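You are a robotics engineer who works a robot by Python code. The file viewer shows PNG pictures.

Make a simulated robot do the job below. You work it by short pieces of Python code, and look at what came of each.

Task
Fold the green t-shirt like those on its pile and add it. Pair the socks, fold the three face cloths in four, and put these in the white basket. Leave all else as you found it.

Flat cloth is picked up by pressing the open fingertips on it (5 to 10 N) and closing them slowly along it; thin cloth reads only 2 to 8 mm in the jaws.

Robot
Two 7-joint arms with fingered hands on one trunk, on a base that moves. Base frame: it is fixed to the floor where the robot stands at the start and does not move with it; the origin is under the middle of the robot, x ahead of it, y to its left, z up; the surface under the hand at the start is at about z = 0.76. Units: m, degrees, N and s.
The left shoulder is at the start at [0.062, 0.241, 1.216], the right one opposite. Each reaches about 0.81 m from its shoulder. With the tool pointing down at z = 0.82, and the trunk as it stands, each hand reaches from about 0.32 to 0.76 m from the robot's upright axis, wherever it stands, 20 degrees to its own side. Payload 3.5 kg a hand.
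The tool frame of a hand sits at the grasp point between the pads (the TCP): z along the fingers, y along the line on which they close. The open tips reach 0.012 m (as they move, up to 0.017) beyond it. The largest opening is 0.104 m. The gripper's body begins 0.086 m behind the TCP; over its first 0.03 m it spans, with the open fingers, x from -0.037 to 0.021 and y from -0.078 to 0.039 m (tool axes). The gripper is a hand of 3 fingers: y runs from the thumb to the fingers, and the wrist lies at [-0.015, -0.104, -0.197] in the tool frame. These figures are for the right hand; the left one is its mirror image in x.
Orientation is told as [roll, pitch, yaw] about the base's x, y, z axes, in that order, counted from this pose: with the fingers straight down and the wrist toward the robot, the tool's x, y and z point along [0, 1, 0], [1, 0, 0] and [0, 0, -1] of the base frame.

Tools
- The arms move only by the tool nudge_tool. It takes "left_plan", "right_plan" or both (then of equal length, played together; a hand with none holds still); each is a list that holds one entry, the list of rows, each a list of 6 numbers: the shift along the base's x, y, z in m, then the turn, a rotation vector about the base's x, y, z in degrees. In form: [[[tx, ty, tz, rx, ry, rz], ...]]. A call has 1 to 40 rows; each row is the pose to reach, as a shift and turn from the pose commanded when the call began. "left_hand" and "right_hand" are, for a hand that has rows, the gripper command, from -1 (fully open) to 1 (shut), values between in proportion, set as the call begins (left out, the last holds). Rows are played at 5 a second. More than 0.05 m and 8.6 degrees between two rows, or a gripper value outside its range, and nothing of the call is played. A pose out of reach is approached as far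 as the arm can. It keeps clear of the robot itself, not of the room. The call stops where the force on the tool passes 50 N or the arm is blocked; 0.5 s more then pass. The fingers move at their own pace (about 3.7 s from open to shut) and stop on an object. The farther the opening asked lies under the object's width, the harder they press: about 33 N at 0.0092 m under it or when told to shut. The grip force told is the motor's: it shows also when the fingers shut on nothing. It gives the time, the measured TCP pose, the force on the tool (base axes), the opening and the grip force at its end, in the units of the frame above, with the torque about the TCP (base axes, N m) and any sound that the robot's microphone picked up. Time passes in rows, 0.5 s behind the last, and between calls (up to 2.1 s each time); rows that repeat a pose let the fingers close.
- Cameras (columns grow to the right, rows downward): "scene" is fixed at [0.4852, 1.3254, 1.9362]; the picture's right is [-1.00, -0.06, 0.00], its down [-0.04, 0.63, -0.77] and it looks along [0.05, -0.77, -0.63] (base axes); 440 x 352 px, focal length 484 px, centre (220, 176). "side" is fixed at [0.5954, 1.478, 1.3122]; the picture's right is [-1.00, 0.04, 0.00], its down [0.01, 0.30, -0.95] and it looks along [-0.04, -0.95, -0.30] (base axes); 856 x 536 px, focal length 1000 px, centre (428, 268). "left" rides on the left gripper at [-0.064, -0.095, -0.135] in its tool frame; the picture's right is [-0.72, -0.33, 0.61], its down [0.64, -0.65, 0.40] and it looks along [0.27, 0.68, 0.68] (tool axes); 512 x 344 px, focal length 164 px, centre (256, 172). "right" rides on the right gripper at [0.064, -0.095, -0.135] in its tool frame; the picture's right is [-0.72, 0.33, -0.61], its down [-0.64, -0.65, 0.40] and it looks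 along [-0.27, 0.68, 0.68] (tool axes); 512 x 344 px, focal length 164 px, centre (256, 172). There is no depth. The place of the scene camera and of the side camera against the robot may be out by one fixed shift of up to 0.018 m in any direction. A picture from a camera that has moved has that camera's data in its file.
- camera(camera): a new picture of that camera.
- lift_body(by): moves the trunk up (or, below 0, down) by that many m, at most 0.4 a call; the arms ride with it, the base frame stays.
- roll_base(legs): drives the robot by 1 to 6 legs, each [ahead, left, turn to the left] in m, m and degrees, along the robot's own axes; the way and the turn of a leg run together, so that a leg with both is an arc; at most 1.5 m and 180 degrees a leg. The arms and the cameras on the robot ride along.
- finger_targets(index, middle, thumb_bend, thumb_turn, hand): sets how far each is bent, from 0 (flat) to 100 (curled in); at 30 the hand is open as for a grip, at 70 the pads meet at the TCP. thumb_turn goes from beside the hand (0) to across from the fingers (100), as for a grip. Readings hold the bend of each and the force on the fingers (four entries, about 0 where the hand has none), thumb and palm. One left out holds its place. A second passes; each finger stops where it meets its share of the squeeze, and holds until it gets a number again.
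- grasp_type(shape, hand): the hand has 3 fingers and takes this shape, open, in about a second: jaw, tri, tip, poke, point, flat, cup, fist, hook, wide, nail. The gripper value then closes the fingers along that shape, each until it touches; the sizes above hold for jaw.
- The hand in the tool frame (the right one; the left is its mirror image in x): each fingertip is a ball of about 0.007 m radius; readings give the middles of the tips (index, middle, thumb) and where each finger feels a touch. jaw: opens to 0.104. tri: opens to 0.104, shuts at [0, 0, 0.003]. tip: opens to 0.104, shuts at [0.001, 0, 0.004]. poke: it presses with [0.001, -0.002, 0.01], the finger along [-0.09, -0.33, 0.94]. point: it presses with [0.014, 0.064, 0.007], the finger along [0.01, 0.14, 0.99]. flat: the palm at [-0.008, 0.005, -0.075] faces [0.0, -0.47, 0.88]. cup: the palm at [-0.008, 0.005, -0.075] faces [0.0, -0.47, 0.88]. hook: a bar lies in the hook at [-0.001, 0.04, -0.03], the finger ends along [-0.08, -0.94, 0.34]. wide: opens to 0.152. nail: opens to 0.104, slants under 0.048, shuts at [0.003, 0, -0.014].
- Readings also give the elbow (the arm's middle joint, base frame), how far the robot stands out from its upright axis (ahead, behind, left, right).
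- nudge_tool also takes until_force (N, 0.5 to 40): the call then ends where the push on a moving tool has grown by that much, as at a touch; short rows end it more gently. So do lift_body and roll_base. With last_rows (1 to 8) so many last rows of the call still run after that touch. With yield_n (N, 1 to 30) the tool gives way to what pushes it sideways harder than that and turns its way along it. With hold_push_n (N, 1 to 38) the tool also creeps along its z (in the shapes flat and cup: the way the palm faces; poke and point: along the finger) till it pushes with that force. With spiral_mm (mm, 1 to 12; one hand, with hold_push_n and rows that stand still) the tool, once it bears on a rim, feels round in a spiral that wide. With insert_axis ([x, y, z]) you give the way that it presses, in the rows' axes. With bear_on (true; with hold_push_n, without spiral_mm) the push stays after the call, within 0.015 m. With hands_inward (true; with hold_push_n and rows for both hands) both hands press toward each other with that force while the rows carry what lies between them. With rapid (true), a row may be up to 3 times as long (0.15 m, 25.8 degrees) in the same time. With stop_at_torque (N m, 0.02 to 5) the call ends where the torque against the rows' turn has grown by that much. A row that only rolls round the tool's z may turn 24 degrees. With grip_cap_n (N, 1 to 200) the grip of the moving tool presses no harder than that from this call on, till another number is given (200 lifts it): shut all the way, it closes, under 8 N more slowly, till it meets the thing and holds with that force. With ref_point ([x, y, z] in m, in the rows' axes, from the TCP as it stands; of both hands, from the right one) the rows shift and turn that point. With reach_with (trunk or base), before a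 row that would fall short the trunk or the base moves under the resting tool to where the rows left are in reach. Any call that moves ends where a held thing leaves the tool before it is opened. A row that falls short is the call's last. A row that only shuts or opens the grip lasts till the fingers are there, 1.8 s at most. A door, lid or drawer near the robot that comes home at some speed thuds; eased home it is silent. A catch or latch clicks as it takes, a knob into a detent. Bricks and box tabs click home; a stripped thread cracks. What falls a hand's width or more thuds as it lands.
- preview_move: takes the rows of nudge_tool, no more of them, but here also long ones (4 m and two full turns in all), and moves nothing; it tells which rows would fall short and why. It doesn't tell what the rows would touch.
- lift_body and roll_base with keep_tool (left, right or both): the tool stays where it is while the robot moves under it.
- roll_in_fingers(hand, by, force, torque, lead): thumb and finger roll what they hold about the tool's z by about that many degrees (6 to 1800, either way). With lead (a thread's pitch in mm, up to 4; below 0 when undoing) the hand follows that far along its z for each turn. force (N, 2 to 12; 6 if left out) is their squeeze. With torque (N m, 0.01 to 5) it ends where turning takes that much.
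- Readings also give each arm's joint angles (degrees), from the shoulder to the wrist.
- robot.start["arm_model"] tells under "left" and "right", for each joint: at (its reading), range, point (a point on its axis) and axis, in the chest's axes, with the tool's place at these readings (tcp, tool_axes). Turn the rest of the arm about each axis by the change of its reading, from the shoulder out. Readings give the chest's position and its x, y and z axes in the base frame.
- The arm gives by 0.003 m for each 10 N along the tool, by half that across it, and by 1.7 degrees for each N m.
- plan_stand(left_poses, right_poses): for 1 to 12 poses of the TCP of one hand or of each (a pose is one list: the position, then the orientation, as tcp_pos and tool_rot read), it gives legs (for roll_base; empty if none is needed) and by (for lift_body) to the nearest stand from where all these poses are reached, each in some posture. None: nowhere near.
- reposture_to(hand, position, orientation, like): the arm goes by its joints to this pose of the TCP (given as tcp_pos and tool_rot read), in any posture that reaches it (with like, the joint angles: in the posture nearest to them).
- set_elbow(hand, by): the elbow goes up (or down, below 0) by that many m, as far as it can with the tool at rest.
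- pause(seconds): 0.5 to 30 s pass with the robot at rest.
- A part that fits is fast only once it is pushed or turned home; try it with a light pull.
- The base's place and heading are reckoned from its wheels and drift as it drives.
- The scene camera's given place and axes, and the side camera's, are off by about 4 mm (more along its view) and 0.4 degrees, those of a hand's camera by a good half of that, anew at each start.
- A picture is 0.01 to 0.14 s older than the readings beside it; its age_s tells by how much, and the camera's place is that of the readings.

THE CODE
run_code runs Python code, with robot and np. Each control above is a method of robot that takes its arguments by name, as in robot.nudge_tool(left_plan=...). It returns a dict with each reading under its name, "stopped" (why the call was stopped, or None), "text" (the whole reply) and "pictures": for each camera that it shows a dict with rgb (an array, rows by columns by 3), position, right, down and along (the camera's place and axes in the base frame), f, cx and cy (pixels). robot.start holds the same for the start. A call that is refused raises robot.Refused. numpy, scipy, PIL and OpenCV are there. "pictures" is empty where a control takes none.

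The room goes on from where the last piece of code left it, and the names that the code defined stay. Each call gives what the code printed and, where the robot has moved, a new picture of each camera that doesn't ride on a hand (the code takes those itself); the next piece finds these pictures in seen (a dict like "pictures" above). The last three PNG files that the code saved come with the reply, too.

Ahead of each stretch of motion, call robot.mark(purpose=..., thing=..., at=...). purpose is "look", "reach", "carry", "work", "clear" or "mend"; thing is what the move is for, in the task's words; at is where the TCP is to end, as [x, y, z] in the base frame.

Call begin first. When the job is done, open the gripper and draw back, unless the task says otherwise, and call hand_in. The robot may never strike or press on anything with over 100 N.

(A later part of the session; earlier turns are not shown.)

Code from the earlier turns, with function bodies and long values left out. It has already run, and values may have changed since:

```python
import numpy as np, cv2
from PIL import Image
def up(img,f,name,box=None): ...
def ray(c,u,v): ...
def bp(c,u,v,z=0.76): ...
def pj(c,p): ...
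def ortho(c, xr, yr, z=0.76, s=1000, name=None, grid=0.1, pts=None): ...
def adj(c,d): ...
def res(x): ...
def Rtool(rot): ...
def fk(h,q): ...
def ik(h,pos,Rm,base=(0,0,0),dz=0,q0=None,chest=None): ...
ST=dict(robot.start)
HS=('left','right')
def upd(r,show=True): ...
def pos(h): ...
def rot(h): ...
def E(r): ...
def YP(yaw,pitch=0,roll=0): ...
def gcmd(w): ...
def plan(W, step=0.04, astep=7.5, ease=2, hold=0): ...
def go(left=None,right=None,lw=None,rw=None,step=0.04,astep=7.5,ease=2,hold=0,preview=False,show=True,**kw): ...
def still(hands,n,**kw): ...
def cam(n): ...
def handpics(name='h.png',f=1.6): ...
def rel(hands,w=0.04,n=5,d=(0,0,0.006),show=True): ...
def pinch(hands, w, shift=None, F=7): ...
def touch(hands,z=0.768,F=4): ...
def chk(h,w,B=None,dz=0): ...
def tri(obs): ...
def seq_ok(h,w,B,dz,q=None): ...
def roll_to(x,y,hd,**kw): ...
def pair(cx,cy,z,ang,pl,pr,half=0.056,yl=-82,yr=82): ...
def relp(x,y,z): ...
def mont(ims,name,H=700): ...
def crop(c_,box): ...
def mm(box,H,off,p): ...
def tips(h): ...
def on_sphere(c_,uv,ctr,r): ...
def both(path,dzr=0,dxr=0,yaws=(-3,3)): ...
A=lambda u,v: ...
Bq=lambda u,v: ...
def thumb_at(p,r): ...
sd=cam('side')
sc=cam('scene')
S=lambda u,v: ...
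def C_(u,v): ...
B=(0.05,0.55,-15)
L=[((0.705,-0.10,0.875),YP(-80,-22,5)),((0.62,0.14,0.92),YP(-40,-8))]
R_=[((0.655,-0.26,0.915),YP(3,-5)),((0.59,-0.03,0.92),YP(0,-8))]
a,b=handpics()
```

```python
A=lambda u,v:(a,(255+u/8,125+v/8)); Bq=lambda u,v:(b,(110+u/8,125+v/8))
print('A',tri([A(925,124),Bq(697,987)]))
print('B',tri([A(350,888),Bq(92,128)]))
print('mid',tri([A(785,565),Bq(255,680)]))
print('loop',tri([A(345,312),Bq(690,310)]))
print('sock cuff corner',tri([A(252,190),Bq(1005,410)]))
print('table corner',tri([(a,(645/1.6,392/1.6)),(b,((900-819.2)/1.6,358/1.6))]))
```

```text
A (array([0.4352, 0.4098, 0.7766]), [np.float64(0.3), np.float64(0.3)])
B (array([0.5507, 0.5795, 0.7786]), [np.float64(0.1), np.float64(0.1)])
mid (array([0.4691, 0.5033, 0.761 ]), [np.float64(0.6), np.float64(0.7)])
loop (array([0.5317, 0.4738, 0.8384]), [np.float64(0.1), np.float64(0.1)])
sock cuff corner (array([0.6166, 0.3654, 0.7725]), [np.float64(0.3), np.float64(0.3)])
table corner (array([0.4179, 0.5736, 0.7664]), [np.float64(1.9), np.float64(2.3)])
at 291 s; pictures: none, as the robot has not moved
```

```python
nl=np.array([np.cos(np.radians(-58)),np.sin(np.radians(-58)),0]); nr=np.array([np.cos(np.radians(-20)),np.sin(np.radians(-20)),0])
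PL=np.array([0.5275,0.558,0])+0.0135*nl; PR=np.array([0.4436,0.4335,0])+0.0145*nr
Z=lambda z:np.array([0,0,z])
robot.mark(purpose='reach',thing='purple face cloth',at=list(PL+Z(0.774)))
L=[(PL-0.016*nl+Z(0.83),YP(-58,0)),(PL-0.008*nl+Z(0.80),None),(PL+Z(0.786),None)]
R_=[(PR-0.004*nr+Z(0.83),YP(-20,0)),(PR-0.002*nr+Z(0.80),None),(PR+Z(0.786),None)]
go(left=L,right=R_,preview=True)
go(left=L,right=R_,step=0.025)
a,b=handpics()
up(np.concatenate([a['rgb'][120:320,190:400],b['rgb'][120:320,110:320]],1),4,'h.png')
```

```text
6 rows every row is in reach
left fingertips at the last pose, as now bent (base frame): [[0.542, 0.523, 0.782], [0.556, 0.531, 0.782], [0.521, 0.568, 0.784]]
right fingertips at the last pose, as now bent (base frame): [[0.482, 0.426, 0.782], [0.476, 0.41, 0.782], [0.434, 0.437, 0.783]]
t 293.1 stopped: None base [0.0435, 0.5531, -13.9]
  left [0.5343, 0.5464, 0.7863] [-0.2, 0.1, -58.1] F [0.5, -0.4, 0.6] w 0.0353 g 0.0 el [0.387, 0.8919, 1.055]
  right [0.4571, 0.4282, 0.7858] [-0.1, 0.1, -19.9] F [-0.2, 0.1, -0.1] w 0.0347 g 0.1 el [0.19, 0.224, 0.962]
   ["left joints allow a turn about the tool's z of: [120.0, -120.0]", "right joints allow a turn about the tool's z of: [50.0, -200.0]"]
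at 293 s; pictures: scene, side, h.png
```

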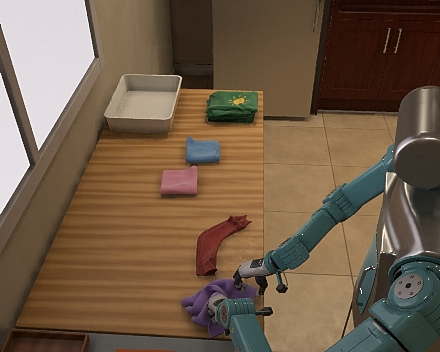

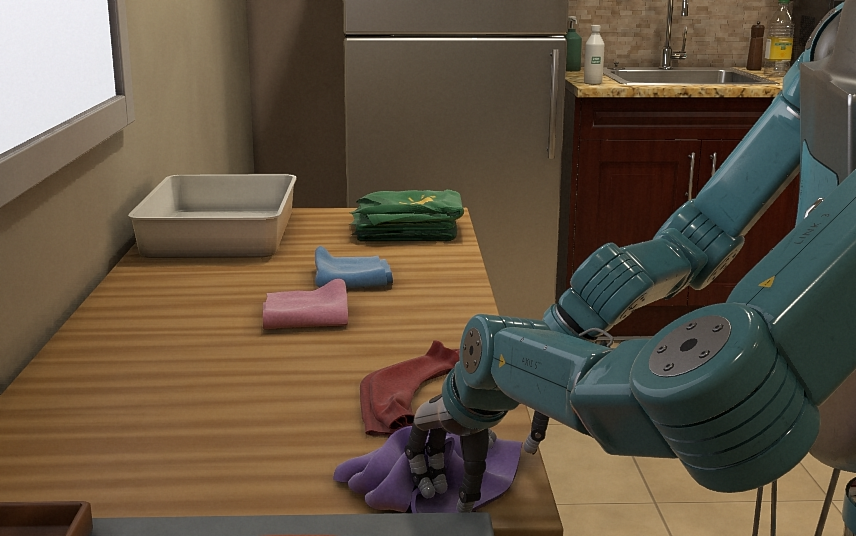

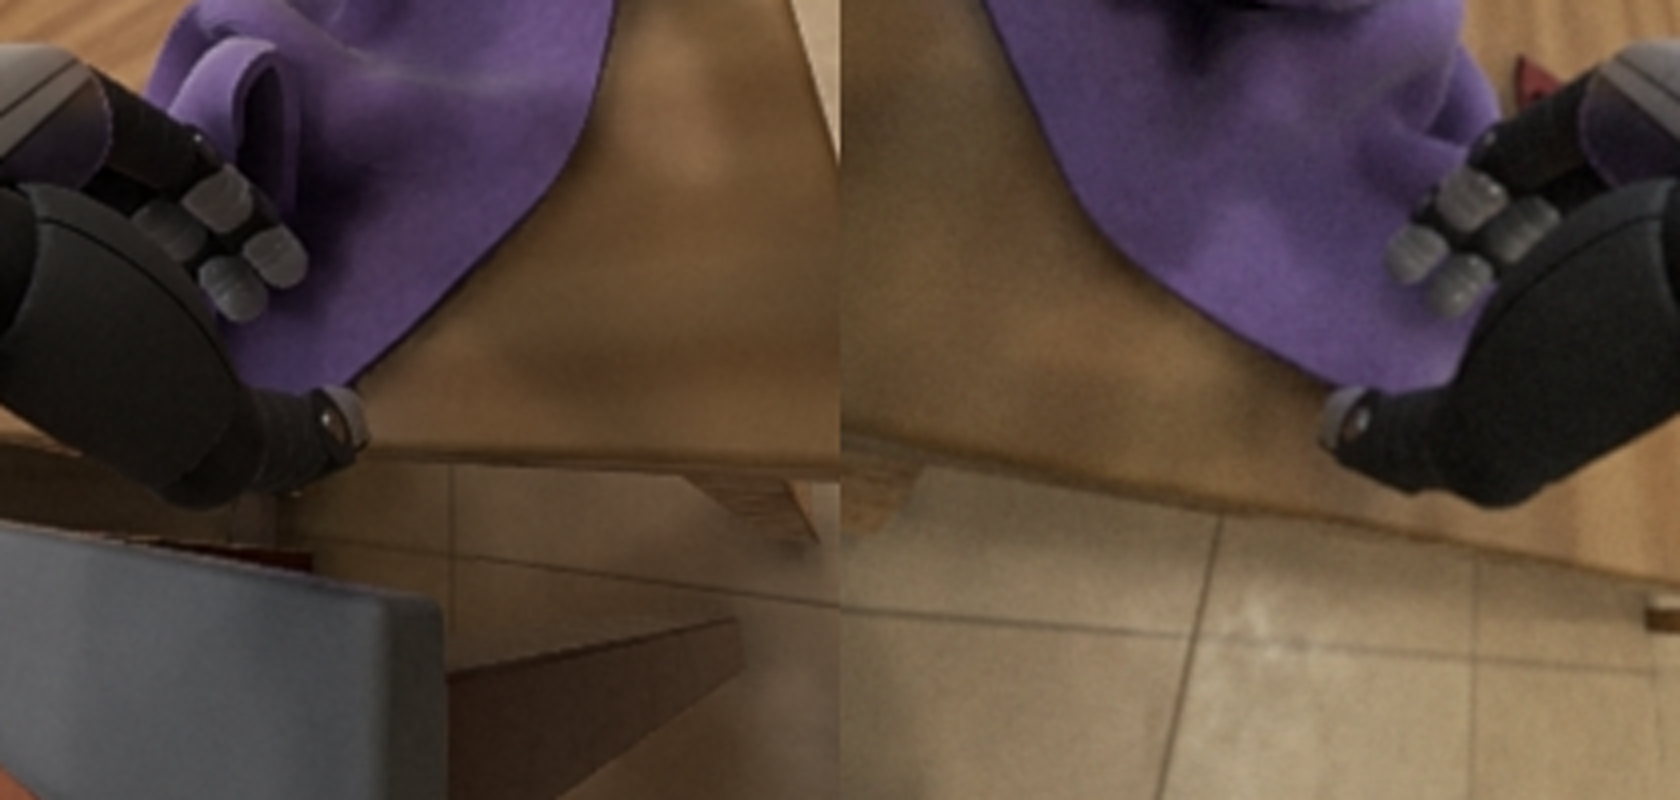

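```python
touch(HS)
print(pos('left'),pos('right'))
pinch(HS,0.034,None,F=8)
a,b=handpics()
up(np.concatenate([a['rgb'][120:320,190:400],b['rgb'][120:320,110:320]],1),4,'h.png')
```

```text
t 294.5 stopped: stopped in row 4 (right hand): the force on the tool changed by as much as was asked; the commanded pose now lies on the row's line, as far along as the tool got base [0.0435, 0.5531, -13.9]
  left [0.5342, 0.5466, 0.7748] [-0.1, -0.1, -58.0] F [0.3, 0.2, 1.2] w 0.0347 g 0.1 el [0.384, 0.89, 1.049]
  right [0.457, 0.4286, 0.7771] [0.0, -0.1, -19.8] F [0.2, 0.5, 2.1] w 0.0333 g 0.1 el [0.187, 0.226, 0.959]
   ["left joints allow a turn about the tool's z of: [110.0, -130.0]", "right joints allow a turn about the tool's z of: [60.0, -180.0]", "stopped in row 4 (right hand): the force on the tool changed by as much as was asked; the commanded pose now lies on the row's line, as far along as the tool got"]
[0.5342 0.5466 0.7748] [0.457  0.4286 0.7771]
t 296.7 stopped: None base [0.0435, 0.5531, -13.9]
  left [0.5348, 0.5458, 0.7747] [-0.1, -0.1, -58.0] F [0.1, 0.0, 8.8] w 0.0 g 33.5 el [0.385, 0.889, 1.049]
  right [0.4577, 0.4285, 0.7756] [0.1, -0.2, -19.8] F [0.2, -0.7, 6.6] w 0.0 g 33.5 el [0.186, 0.226, 0.959]
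   ["left joints allow a turn about the tool's z of: [110.0, -180.0]", "right joints allow a turn about the tool's z of: [60.0, -180.0]"]
at 297 s; pictures: scene, side, h.png
```

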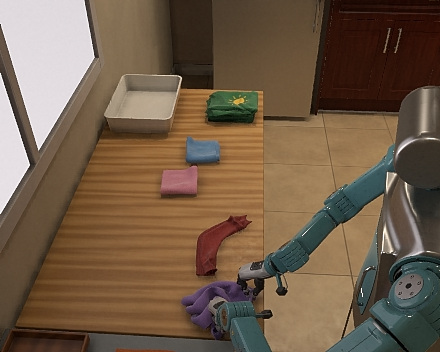

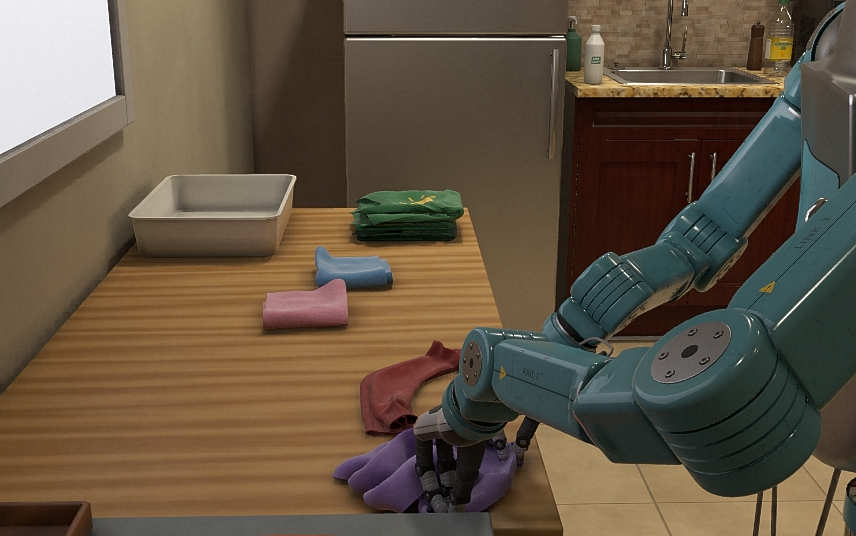

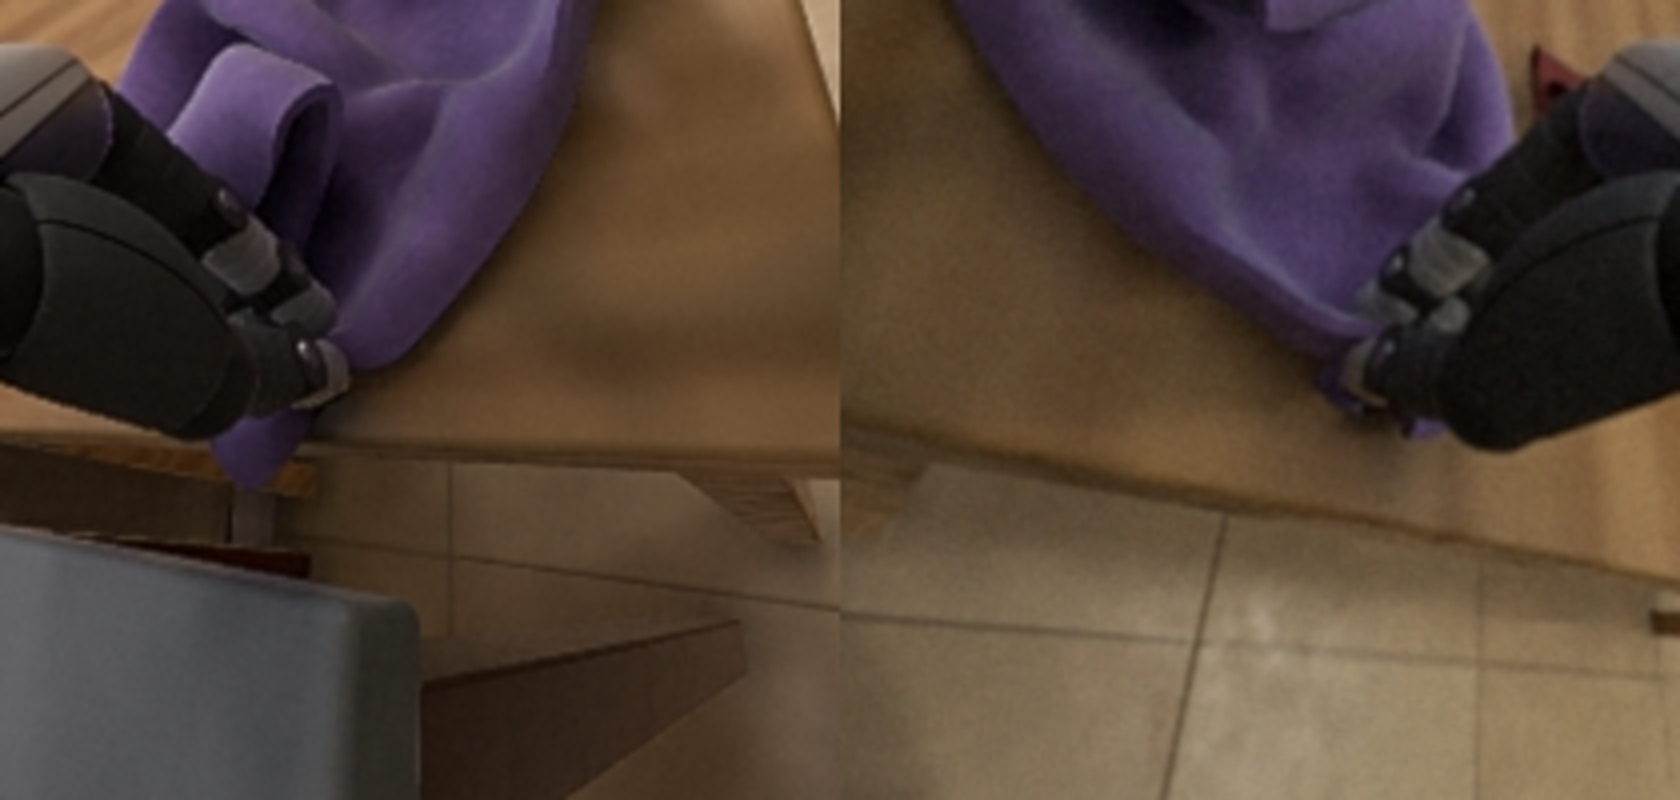

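```python
def pair(mid,nyaw,sep,tl=-20,tr=12,pitch=0):
    t=np.array([-np.sin(np.radians(nyaw)),np.cos(np.radians(nyaw)),0]); m=np.array(mid,float)
    return (m+t*sep/2,YP(nyaw+tl,pitch)),(m-t*sep/2,YP(nyaw+tr,pitch))
def gopair(ws,**kw): return go(left=[w[0] for w in ws],right=[w[1] for w in ws],**kw)
robot.mark(purpose='carry',thing='purple face cloth',at=[0.54,0.53,1.04])
ws=[pair((0.50,0.483,0.83),-31,0.142,-24,13),pair((0.52,0.47,0.93),-23,0.148,-22,12,-5),pair((0.53,0.46,1.04),-14,0.152,-20,12,-10)]
gopair(ws,preview=True)
gopair(ws,step=0.025)
a,b=handpics()
```

```text
9 rows every row is in reach
left fingertips at the last pose, as now bent (base frame): [[0.549, 0.527, 1.033], [0.555, 0.54, 1.034], [0.539, 0.539, 1.031]]
right fingertips at the last pose, as now bent (base frame): [[0.515, 0.393, 1.033], [0.517, 0.378, 1.034], [0.502, 0.387, 1.032]]
t 299.8 stopped: None base [0.0435, 0.5531, -13.9]
  left [0.5477, 0.5345, 1.0369] [0.1, -9.7, -34.0] F [0.3, -0.5, -1.1] w 0.0 g 32.9 el [0.425, 0.887, 1.123]
  right [0.5111, 0.3861, 1.0368] [-0.1, -9.8, -2.3] F [-0.8, 0.5, -0.3] w 0.0 g 33.3 el [0.266, 0.176, 1.051]
   ["left joints allow a turn about the tool's z of: [220.0, -110.0]", "right joints allow a turn about the tool's z of: [20.0, -220.0]"]
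at 300 s; pictures: scene, side, h.png
```

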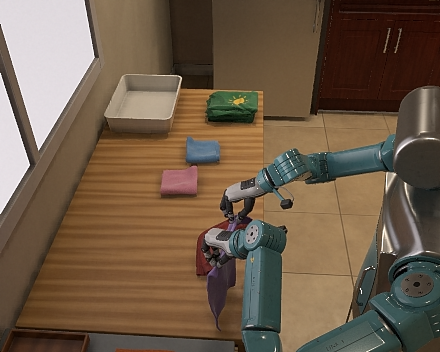

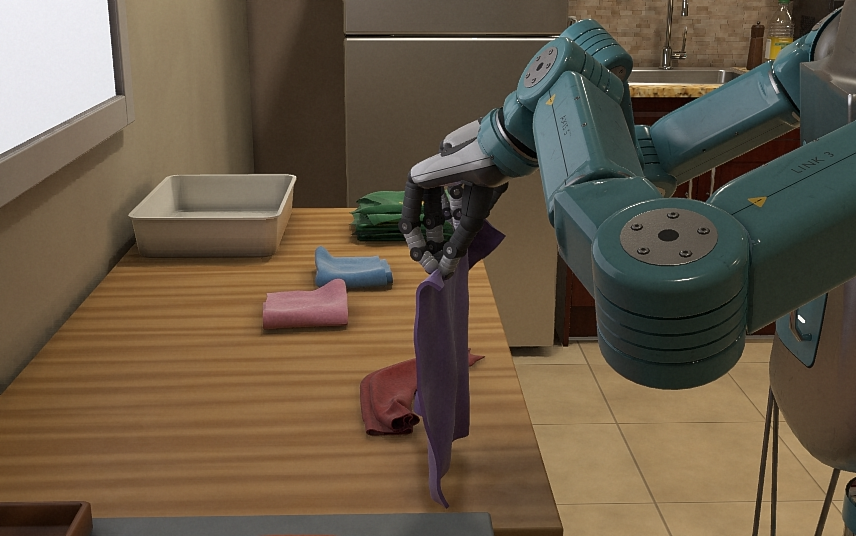

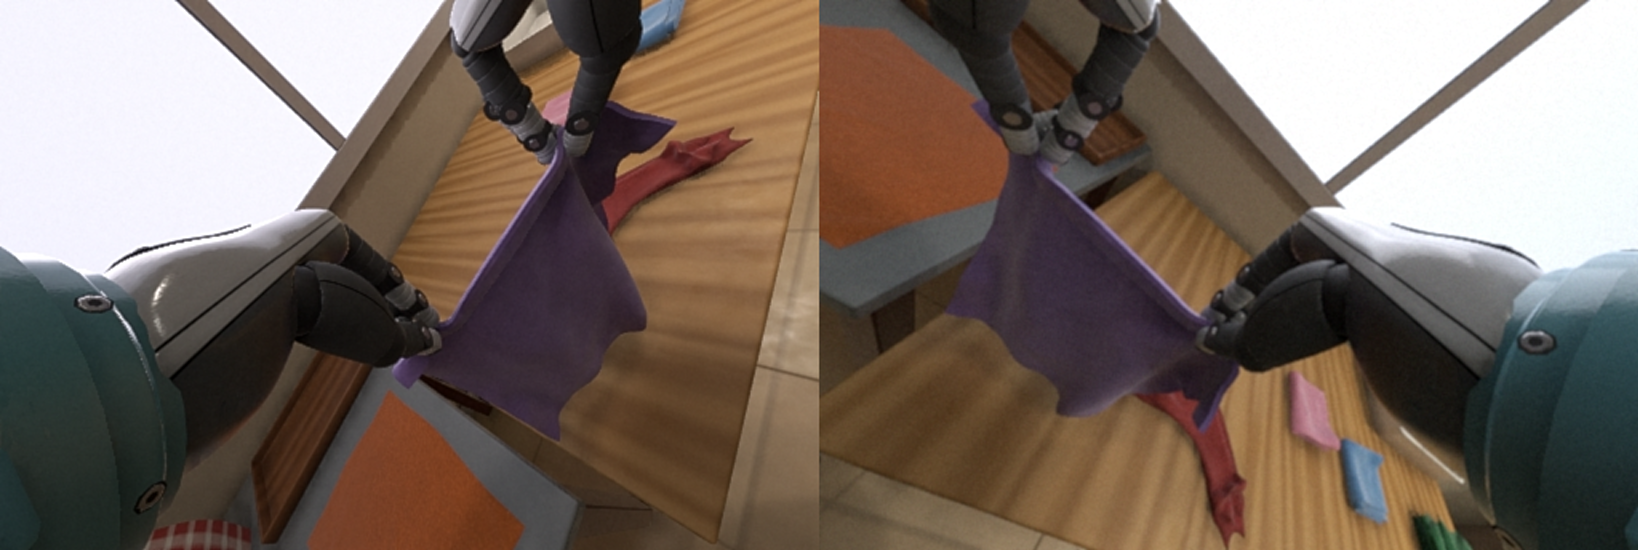

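```python
sd=cam('side'); sc=cam('scene')
up(a['rgb'][40:290,230:450],4.5,'a.png')
up(b['rgb'][50:290,60:290],4.5,'b.png')
I1=cv2.resize(sd['rgb'][170:530,380:540],None,fx=3,fy=3,interpolation=cv2.INTER_CUBIC); I2=cv2.resize(sc['rgb'][195:339,185:275],None,fx=7.5,fy=7.5,interpolation=cv2.INTER_CUBIC)
Image.fromarray(np.concatenate([I1,I2],1)).save('s.png')
```

```text
at 302 s; pictures: a.png, b.png, s.png
```

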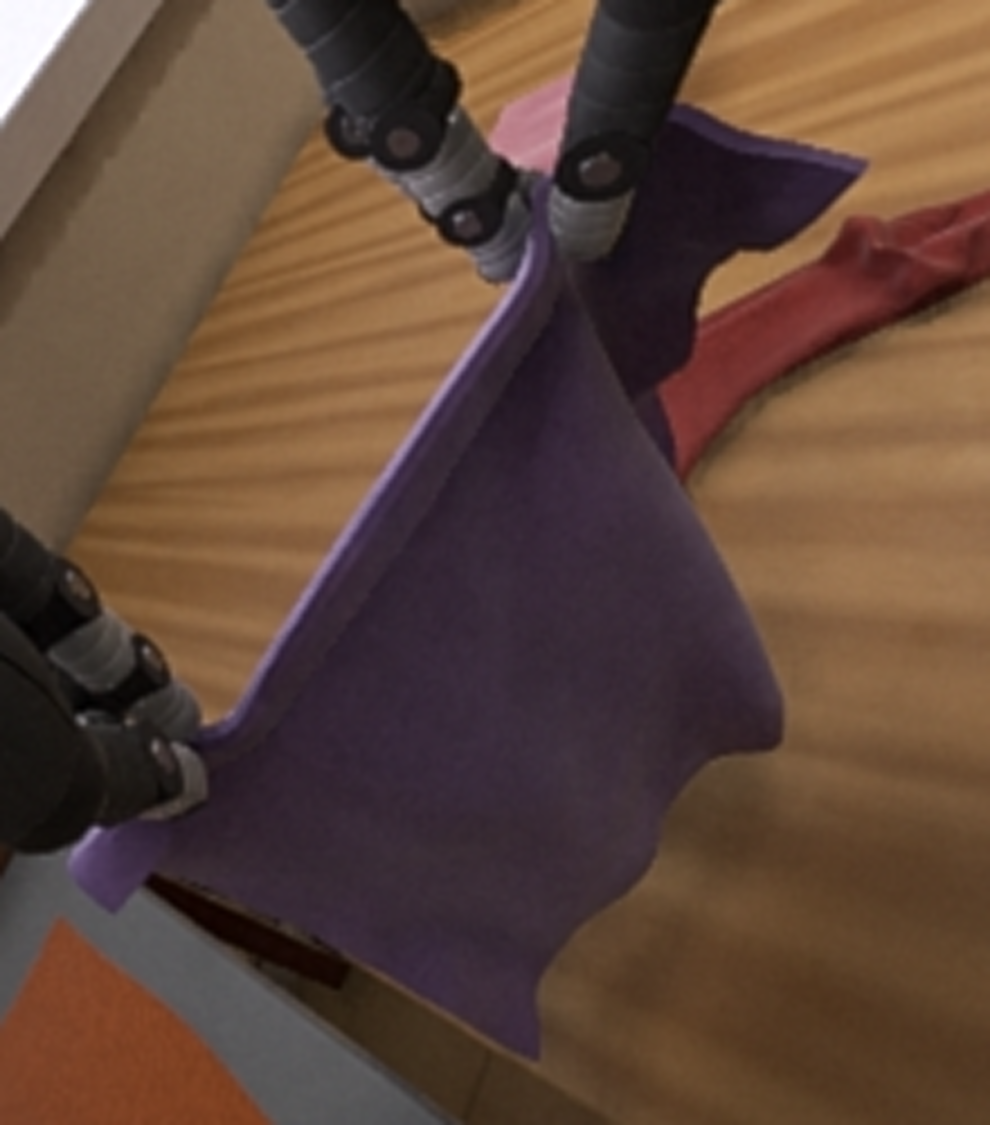

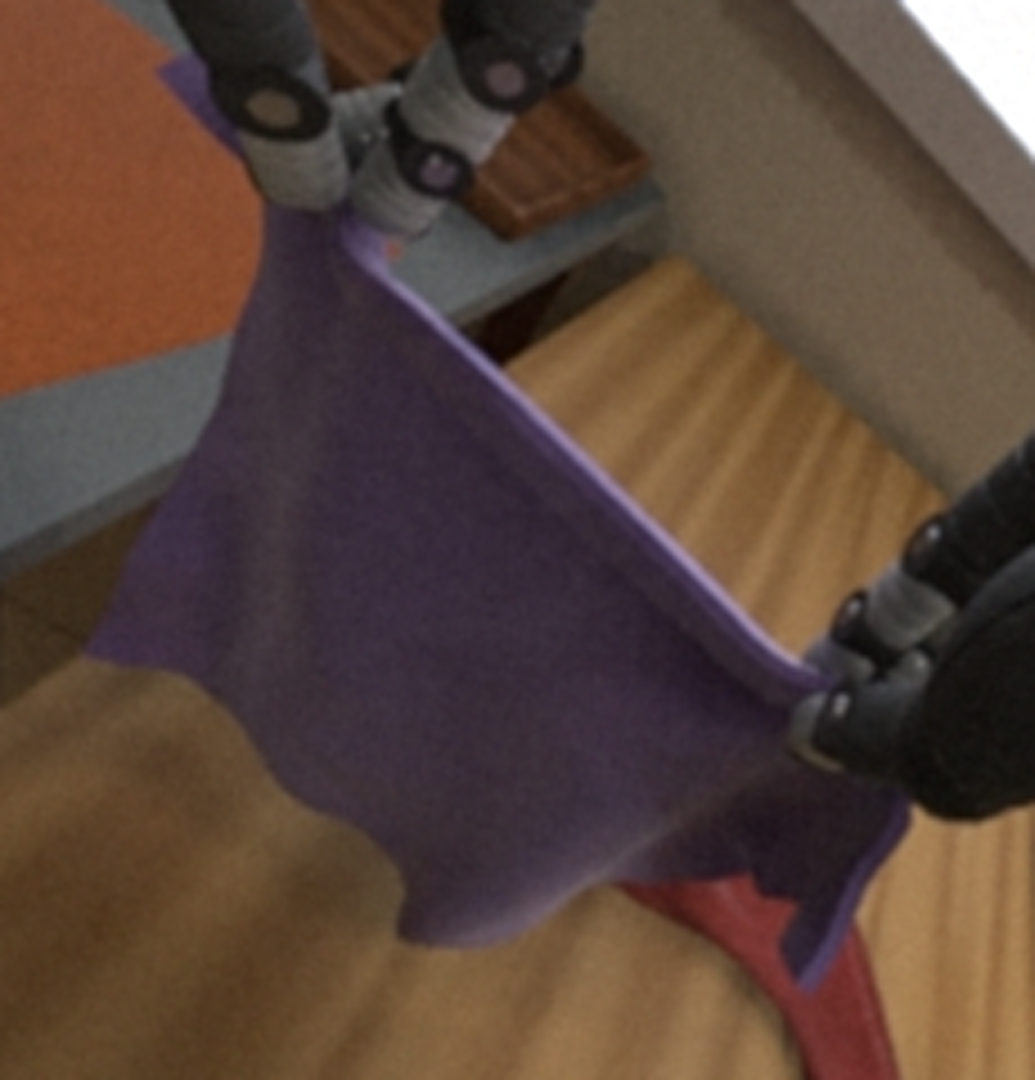

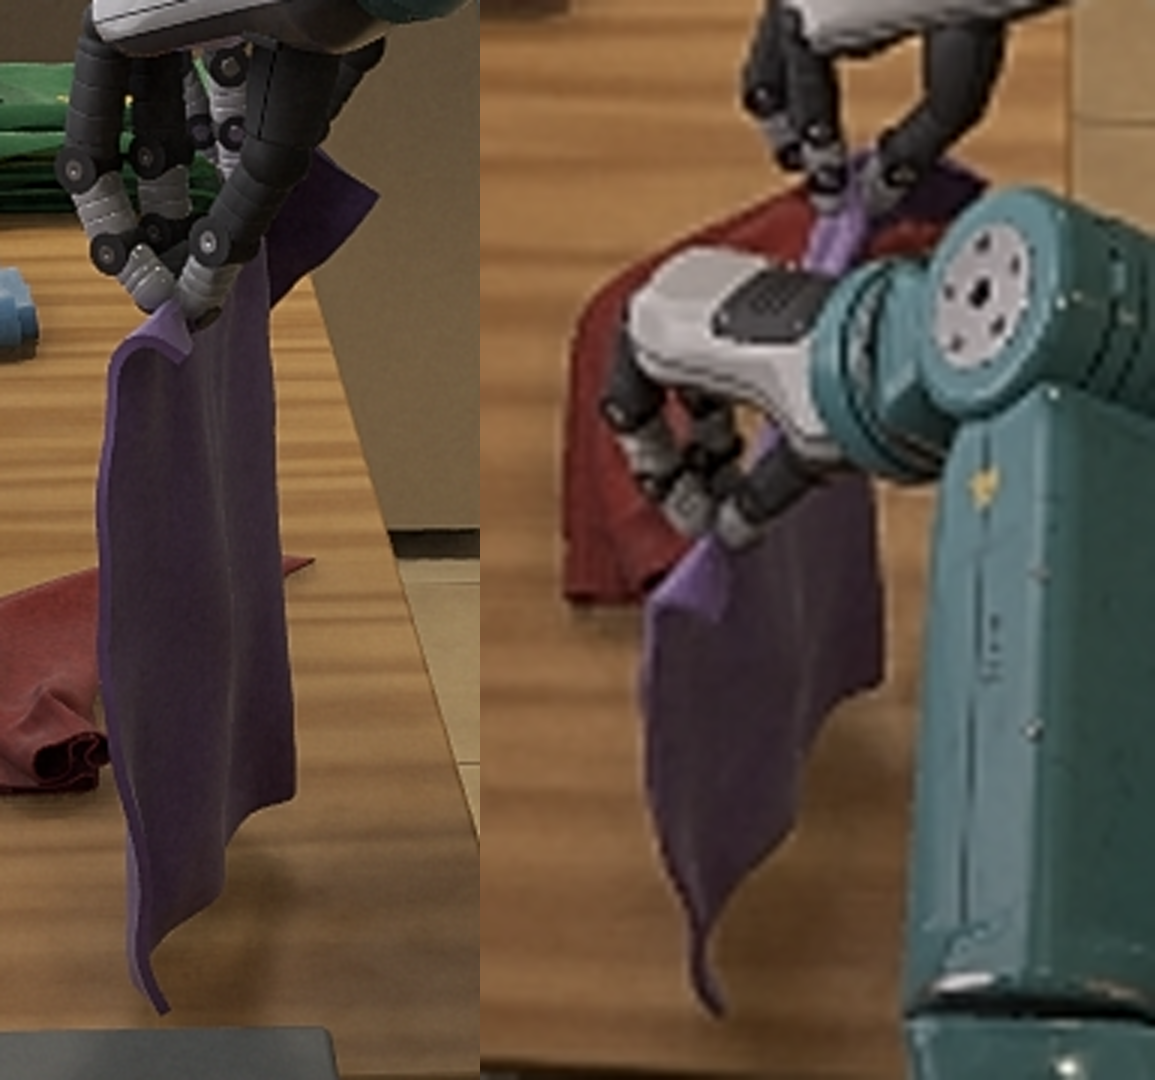

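```python
a,b=handpics('h0.png')
A=lambda u,v:(a,(230+u/4.5,40+v/4.5)); Bq=lambda u,v:(b,(60+u/4.5,50+v/4.5)); S=lambda u,v:(sd,(380+u/3,170+v/3)); C=lambda u,v:(sc,(185+(u-480)/7.5,195+v/7.5))
print('TR',tri([A(865,163),Bq(810,987),S(378,195)]))
print('BL',tri([A(540,1058),Bq(88,655),S(165,1013),C(722,1020)]))
print('bulge',tri([A(775,748),Bq(405,938),S(295,797),C(882,680)]))
print('TL',tri([A(115,912),Bq(160,70),S(185,362)]))
print('e1',tri([A(770,248),Bq(780,945)]))
print('e2',tri([A(690,360),Bq(755,880)]))
print('mid bottom',tri([A(648,870),Bq(300,805),S(222,895)]))
def bright(x,g=0.6): return (255*(x/255.)**g).astype('u1')
up(bright(a['rgb'][50:200,330:440]),7,'a.png')
up(bright(b['rgb'][190:285,130:280]),7,'b.png')
print(a['position'],b['position'])
```

```text
TR (array([0.4585, 0.365 , 1.0144]), [np.float64(1.0), np.float64(0.7), np.float64(0.2)])
BL (array([0.542 , 0.5626, 0.776 ]), [np.float64(4.0), np.float64(5.3), np.float64(7.9), np.float64(1.4)])
bulge (array([0.4935, 0.4102, 0.7841]), [np.float64(0.4), np.float64(3.9), np.float64(2.4), np.float64(0.8)])
TL (array([0.5454, 0.5752, 1.0212]), [np.float64(2.7), np.float64(3.7), np.float64(2.6)])
e1 (array([0.4765, 0.3591, 0.9902]), [np.float64(2.0), np.float64(1.9)])
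e2 (array([0.5055, 0.3517, 0.9488]), [np.float64(1.1), np.float64(1.1)])
mid bottom (array([0.5237, 0.4724, 0.7753]), [np.float64(1.2), np.float64(1.3), np.float64(0.2)])
[0.4156 0.5466 1.1544] [0.3973 0.4548 1.1539]
at 304 s; pictures: h0.png, a.png, b.png
```

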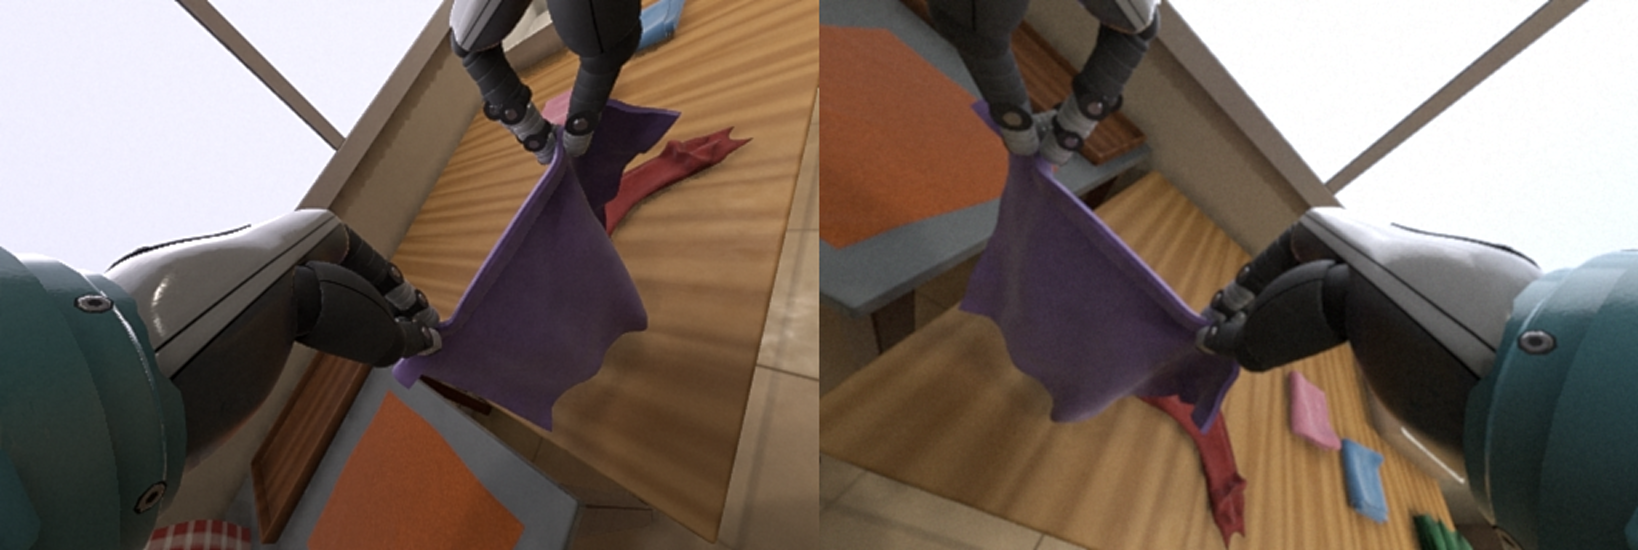

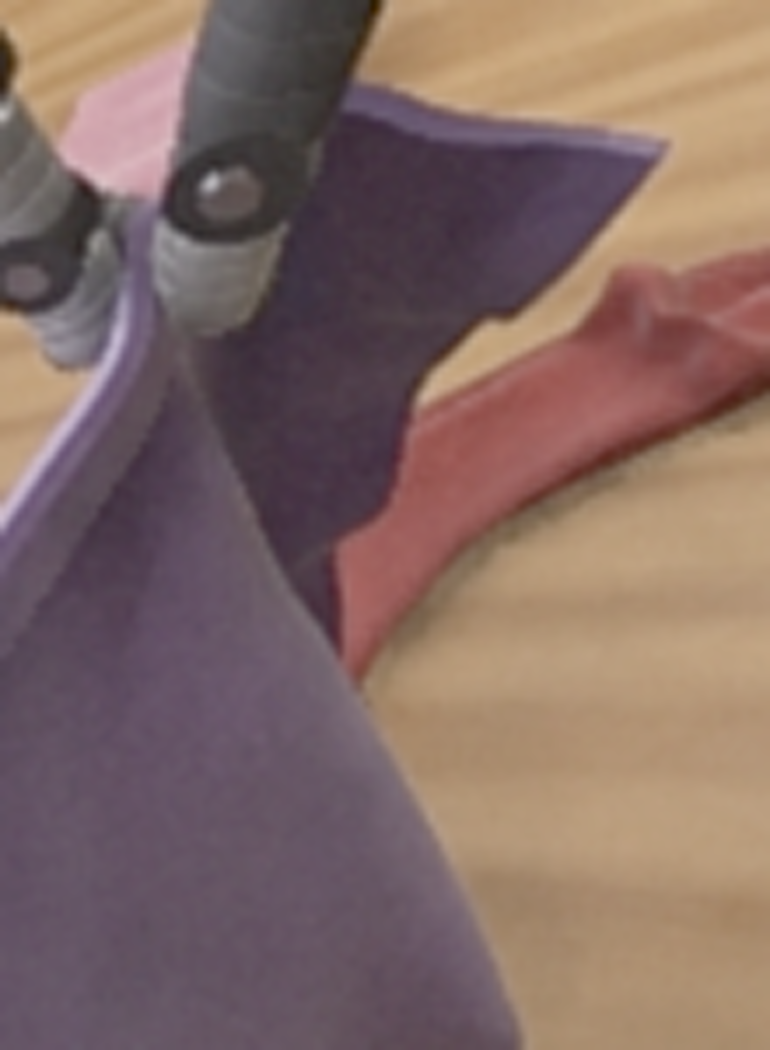

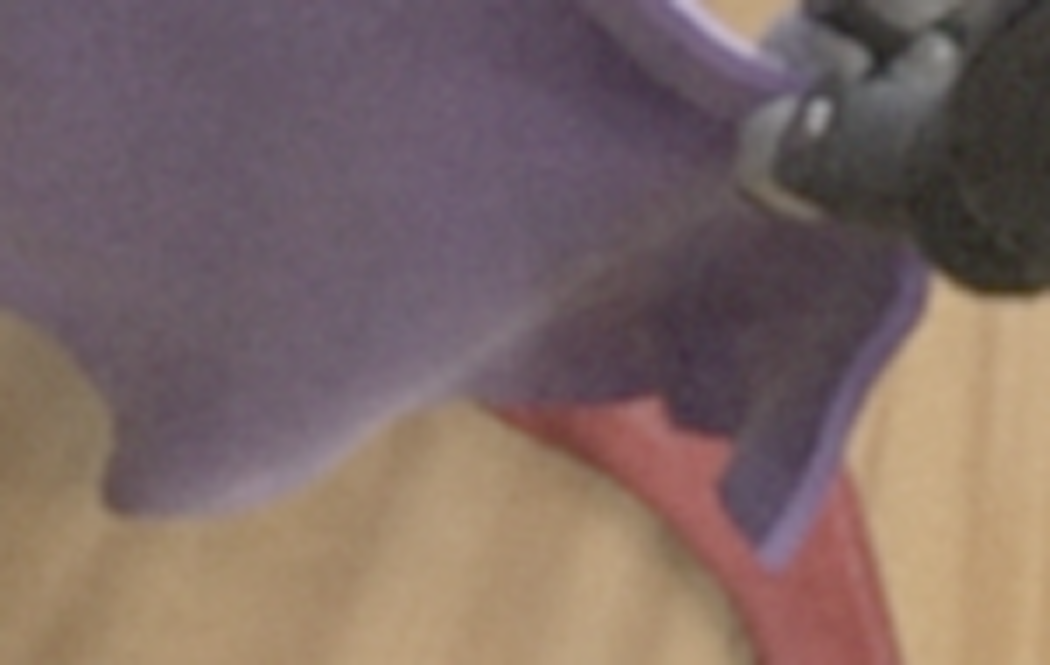

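```python
print([ (k,v) for k,v in ST.items() if 'stands' in k or 'out' in k])
robot.mark(purpose='carry',thing='purple face cloth',at=[0.82,0.465,1.06])
m=relp(0.64,0.0,1.06)
ws=[pair((0.555,0.452,1.062),-14,0.152,-20,12,-10),pair(m,-13.9,0.152,-20,12,-12)]
gopair(ws,step=0.03)
roll_to(0.18,0.39,0)
robot.pause(seconds=0.5) if False else None
a,b=handpics()
```

```text
[('stands out', [0.54, 0.24, 0.49, 0.38]), ("left joints allow a turn about the tool's z of", [220.0, -110.0]), ("right joints allow a turn about the tool's z of", [20.0, -220.0]), ('right hand out of reach, approached as far as the arm can', 'row 6 (row 6: joint 4 at its end (1 is at the shoulder); short by 0.012 m and 1.0 degrees)'), ('left hand out of reach, approached as far as the arm can', 'row 15 (row 15: joint 4 at its end (1 is at the shoulder); short by 0.003 m and 0.0 degrees)')]
t 305.9 stopped: None base [0.0435, 0.5531, -13.9]
  left [0.6834, 0.4727, 1.0595] [-0.2, -12.1, -33.7] F [0.6, -0.7, 0.1] w 0.0 g 32.8 el [0.455, 0.805, 1.146]
  right [0.6464, 0.3261, 1.06] [0.2, -11.7, -1.9] F [-1.4, 0.6, 0.6] w 0.0 g 33.0 el [0.298, 0.18, 1.099]
   ["left joints allow a turn about the tool's z of: [80.0, -110.0]", "right joints allow a turn about the tool's z of: [100.0, -90.0]"]
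t 308.2 stopped: None base [0.1781, 0.3868, -0.8]
  left [0.816, 0.4624, 1.0594] [-0.1, -12.3, -20.2] F [0.6, 0.1, -0.2] w 0.0 g 24.3 el [0.516, 0.732, 1.145]
  right [0.8142, 0.3102, 1.0593] [0.0, -12.0, 11.5] F [-0.6, -0.7, 0.4] w 0.0 g 32.7 el [0.509, 0.087, 1.098]
at 308 s; pictures: scene, side, h.png
```

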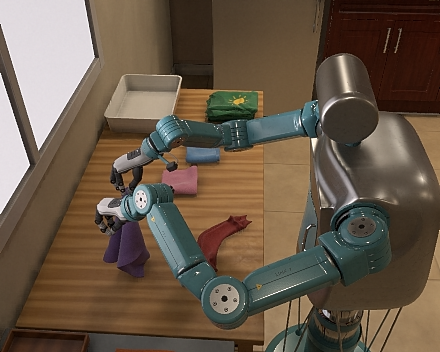

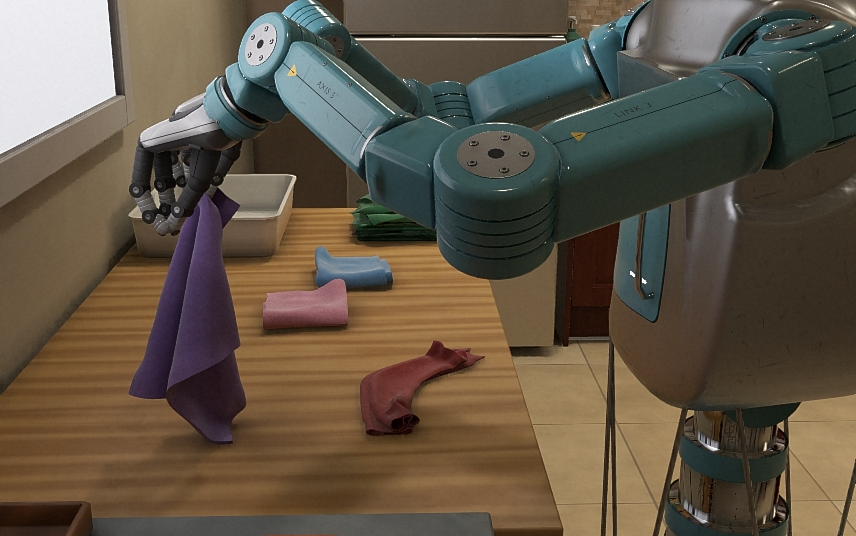

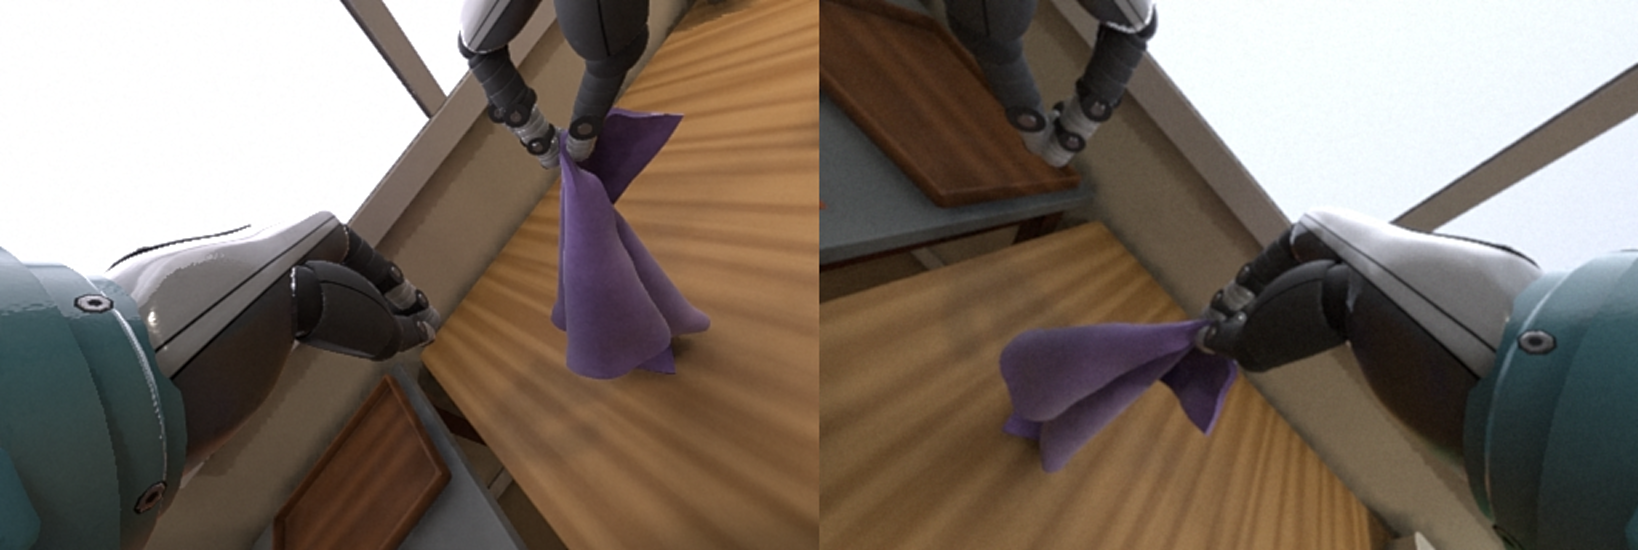

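```python
sd=cam('side'); sc=cam('scene'); a=cam('left'); b=cam('right')
up(bright(a['rgb'][55:250,325:460]),5.5,'a.png')
up(bright(b['rgb'][180:305,100:275]),6,'b.png')
I1=cv2.resize(sd['rgb'][180:450,110:270],None,fx=4,fy=4,interpolation=cv2.INTER_CUBIC); I2=cv2.resize(sc['rgb'][170:290,90:170],None,fx=9,fy=9,interpolation=cv2.INTER_CUBIC)
Image.fromarray(bright(np.concatenate([I1,I2],1))).save('s.png')
```

```text
at 311 s; pictures: a.png, b.png, s.png
```

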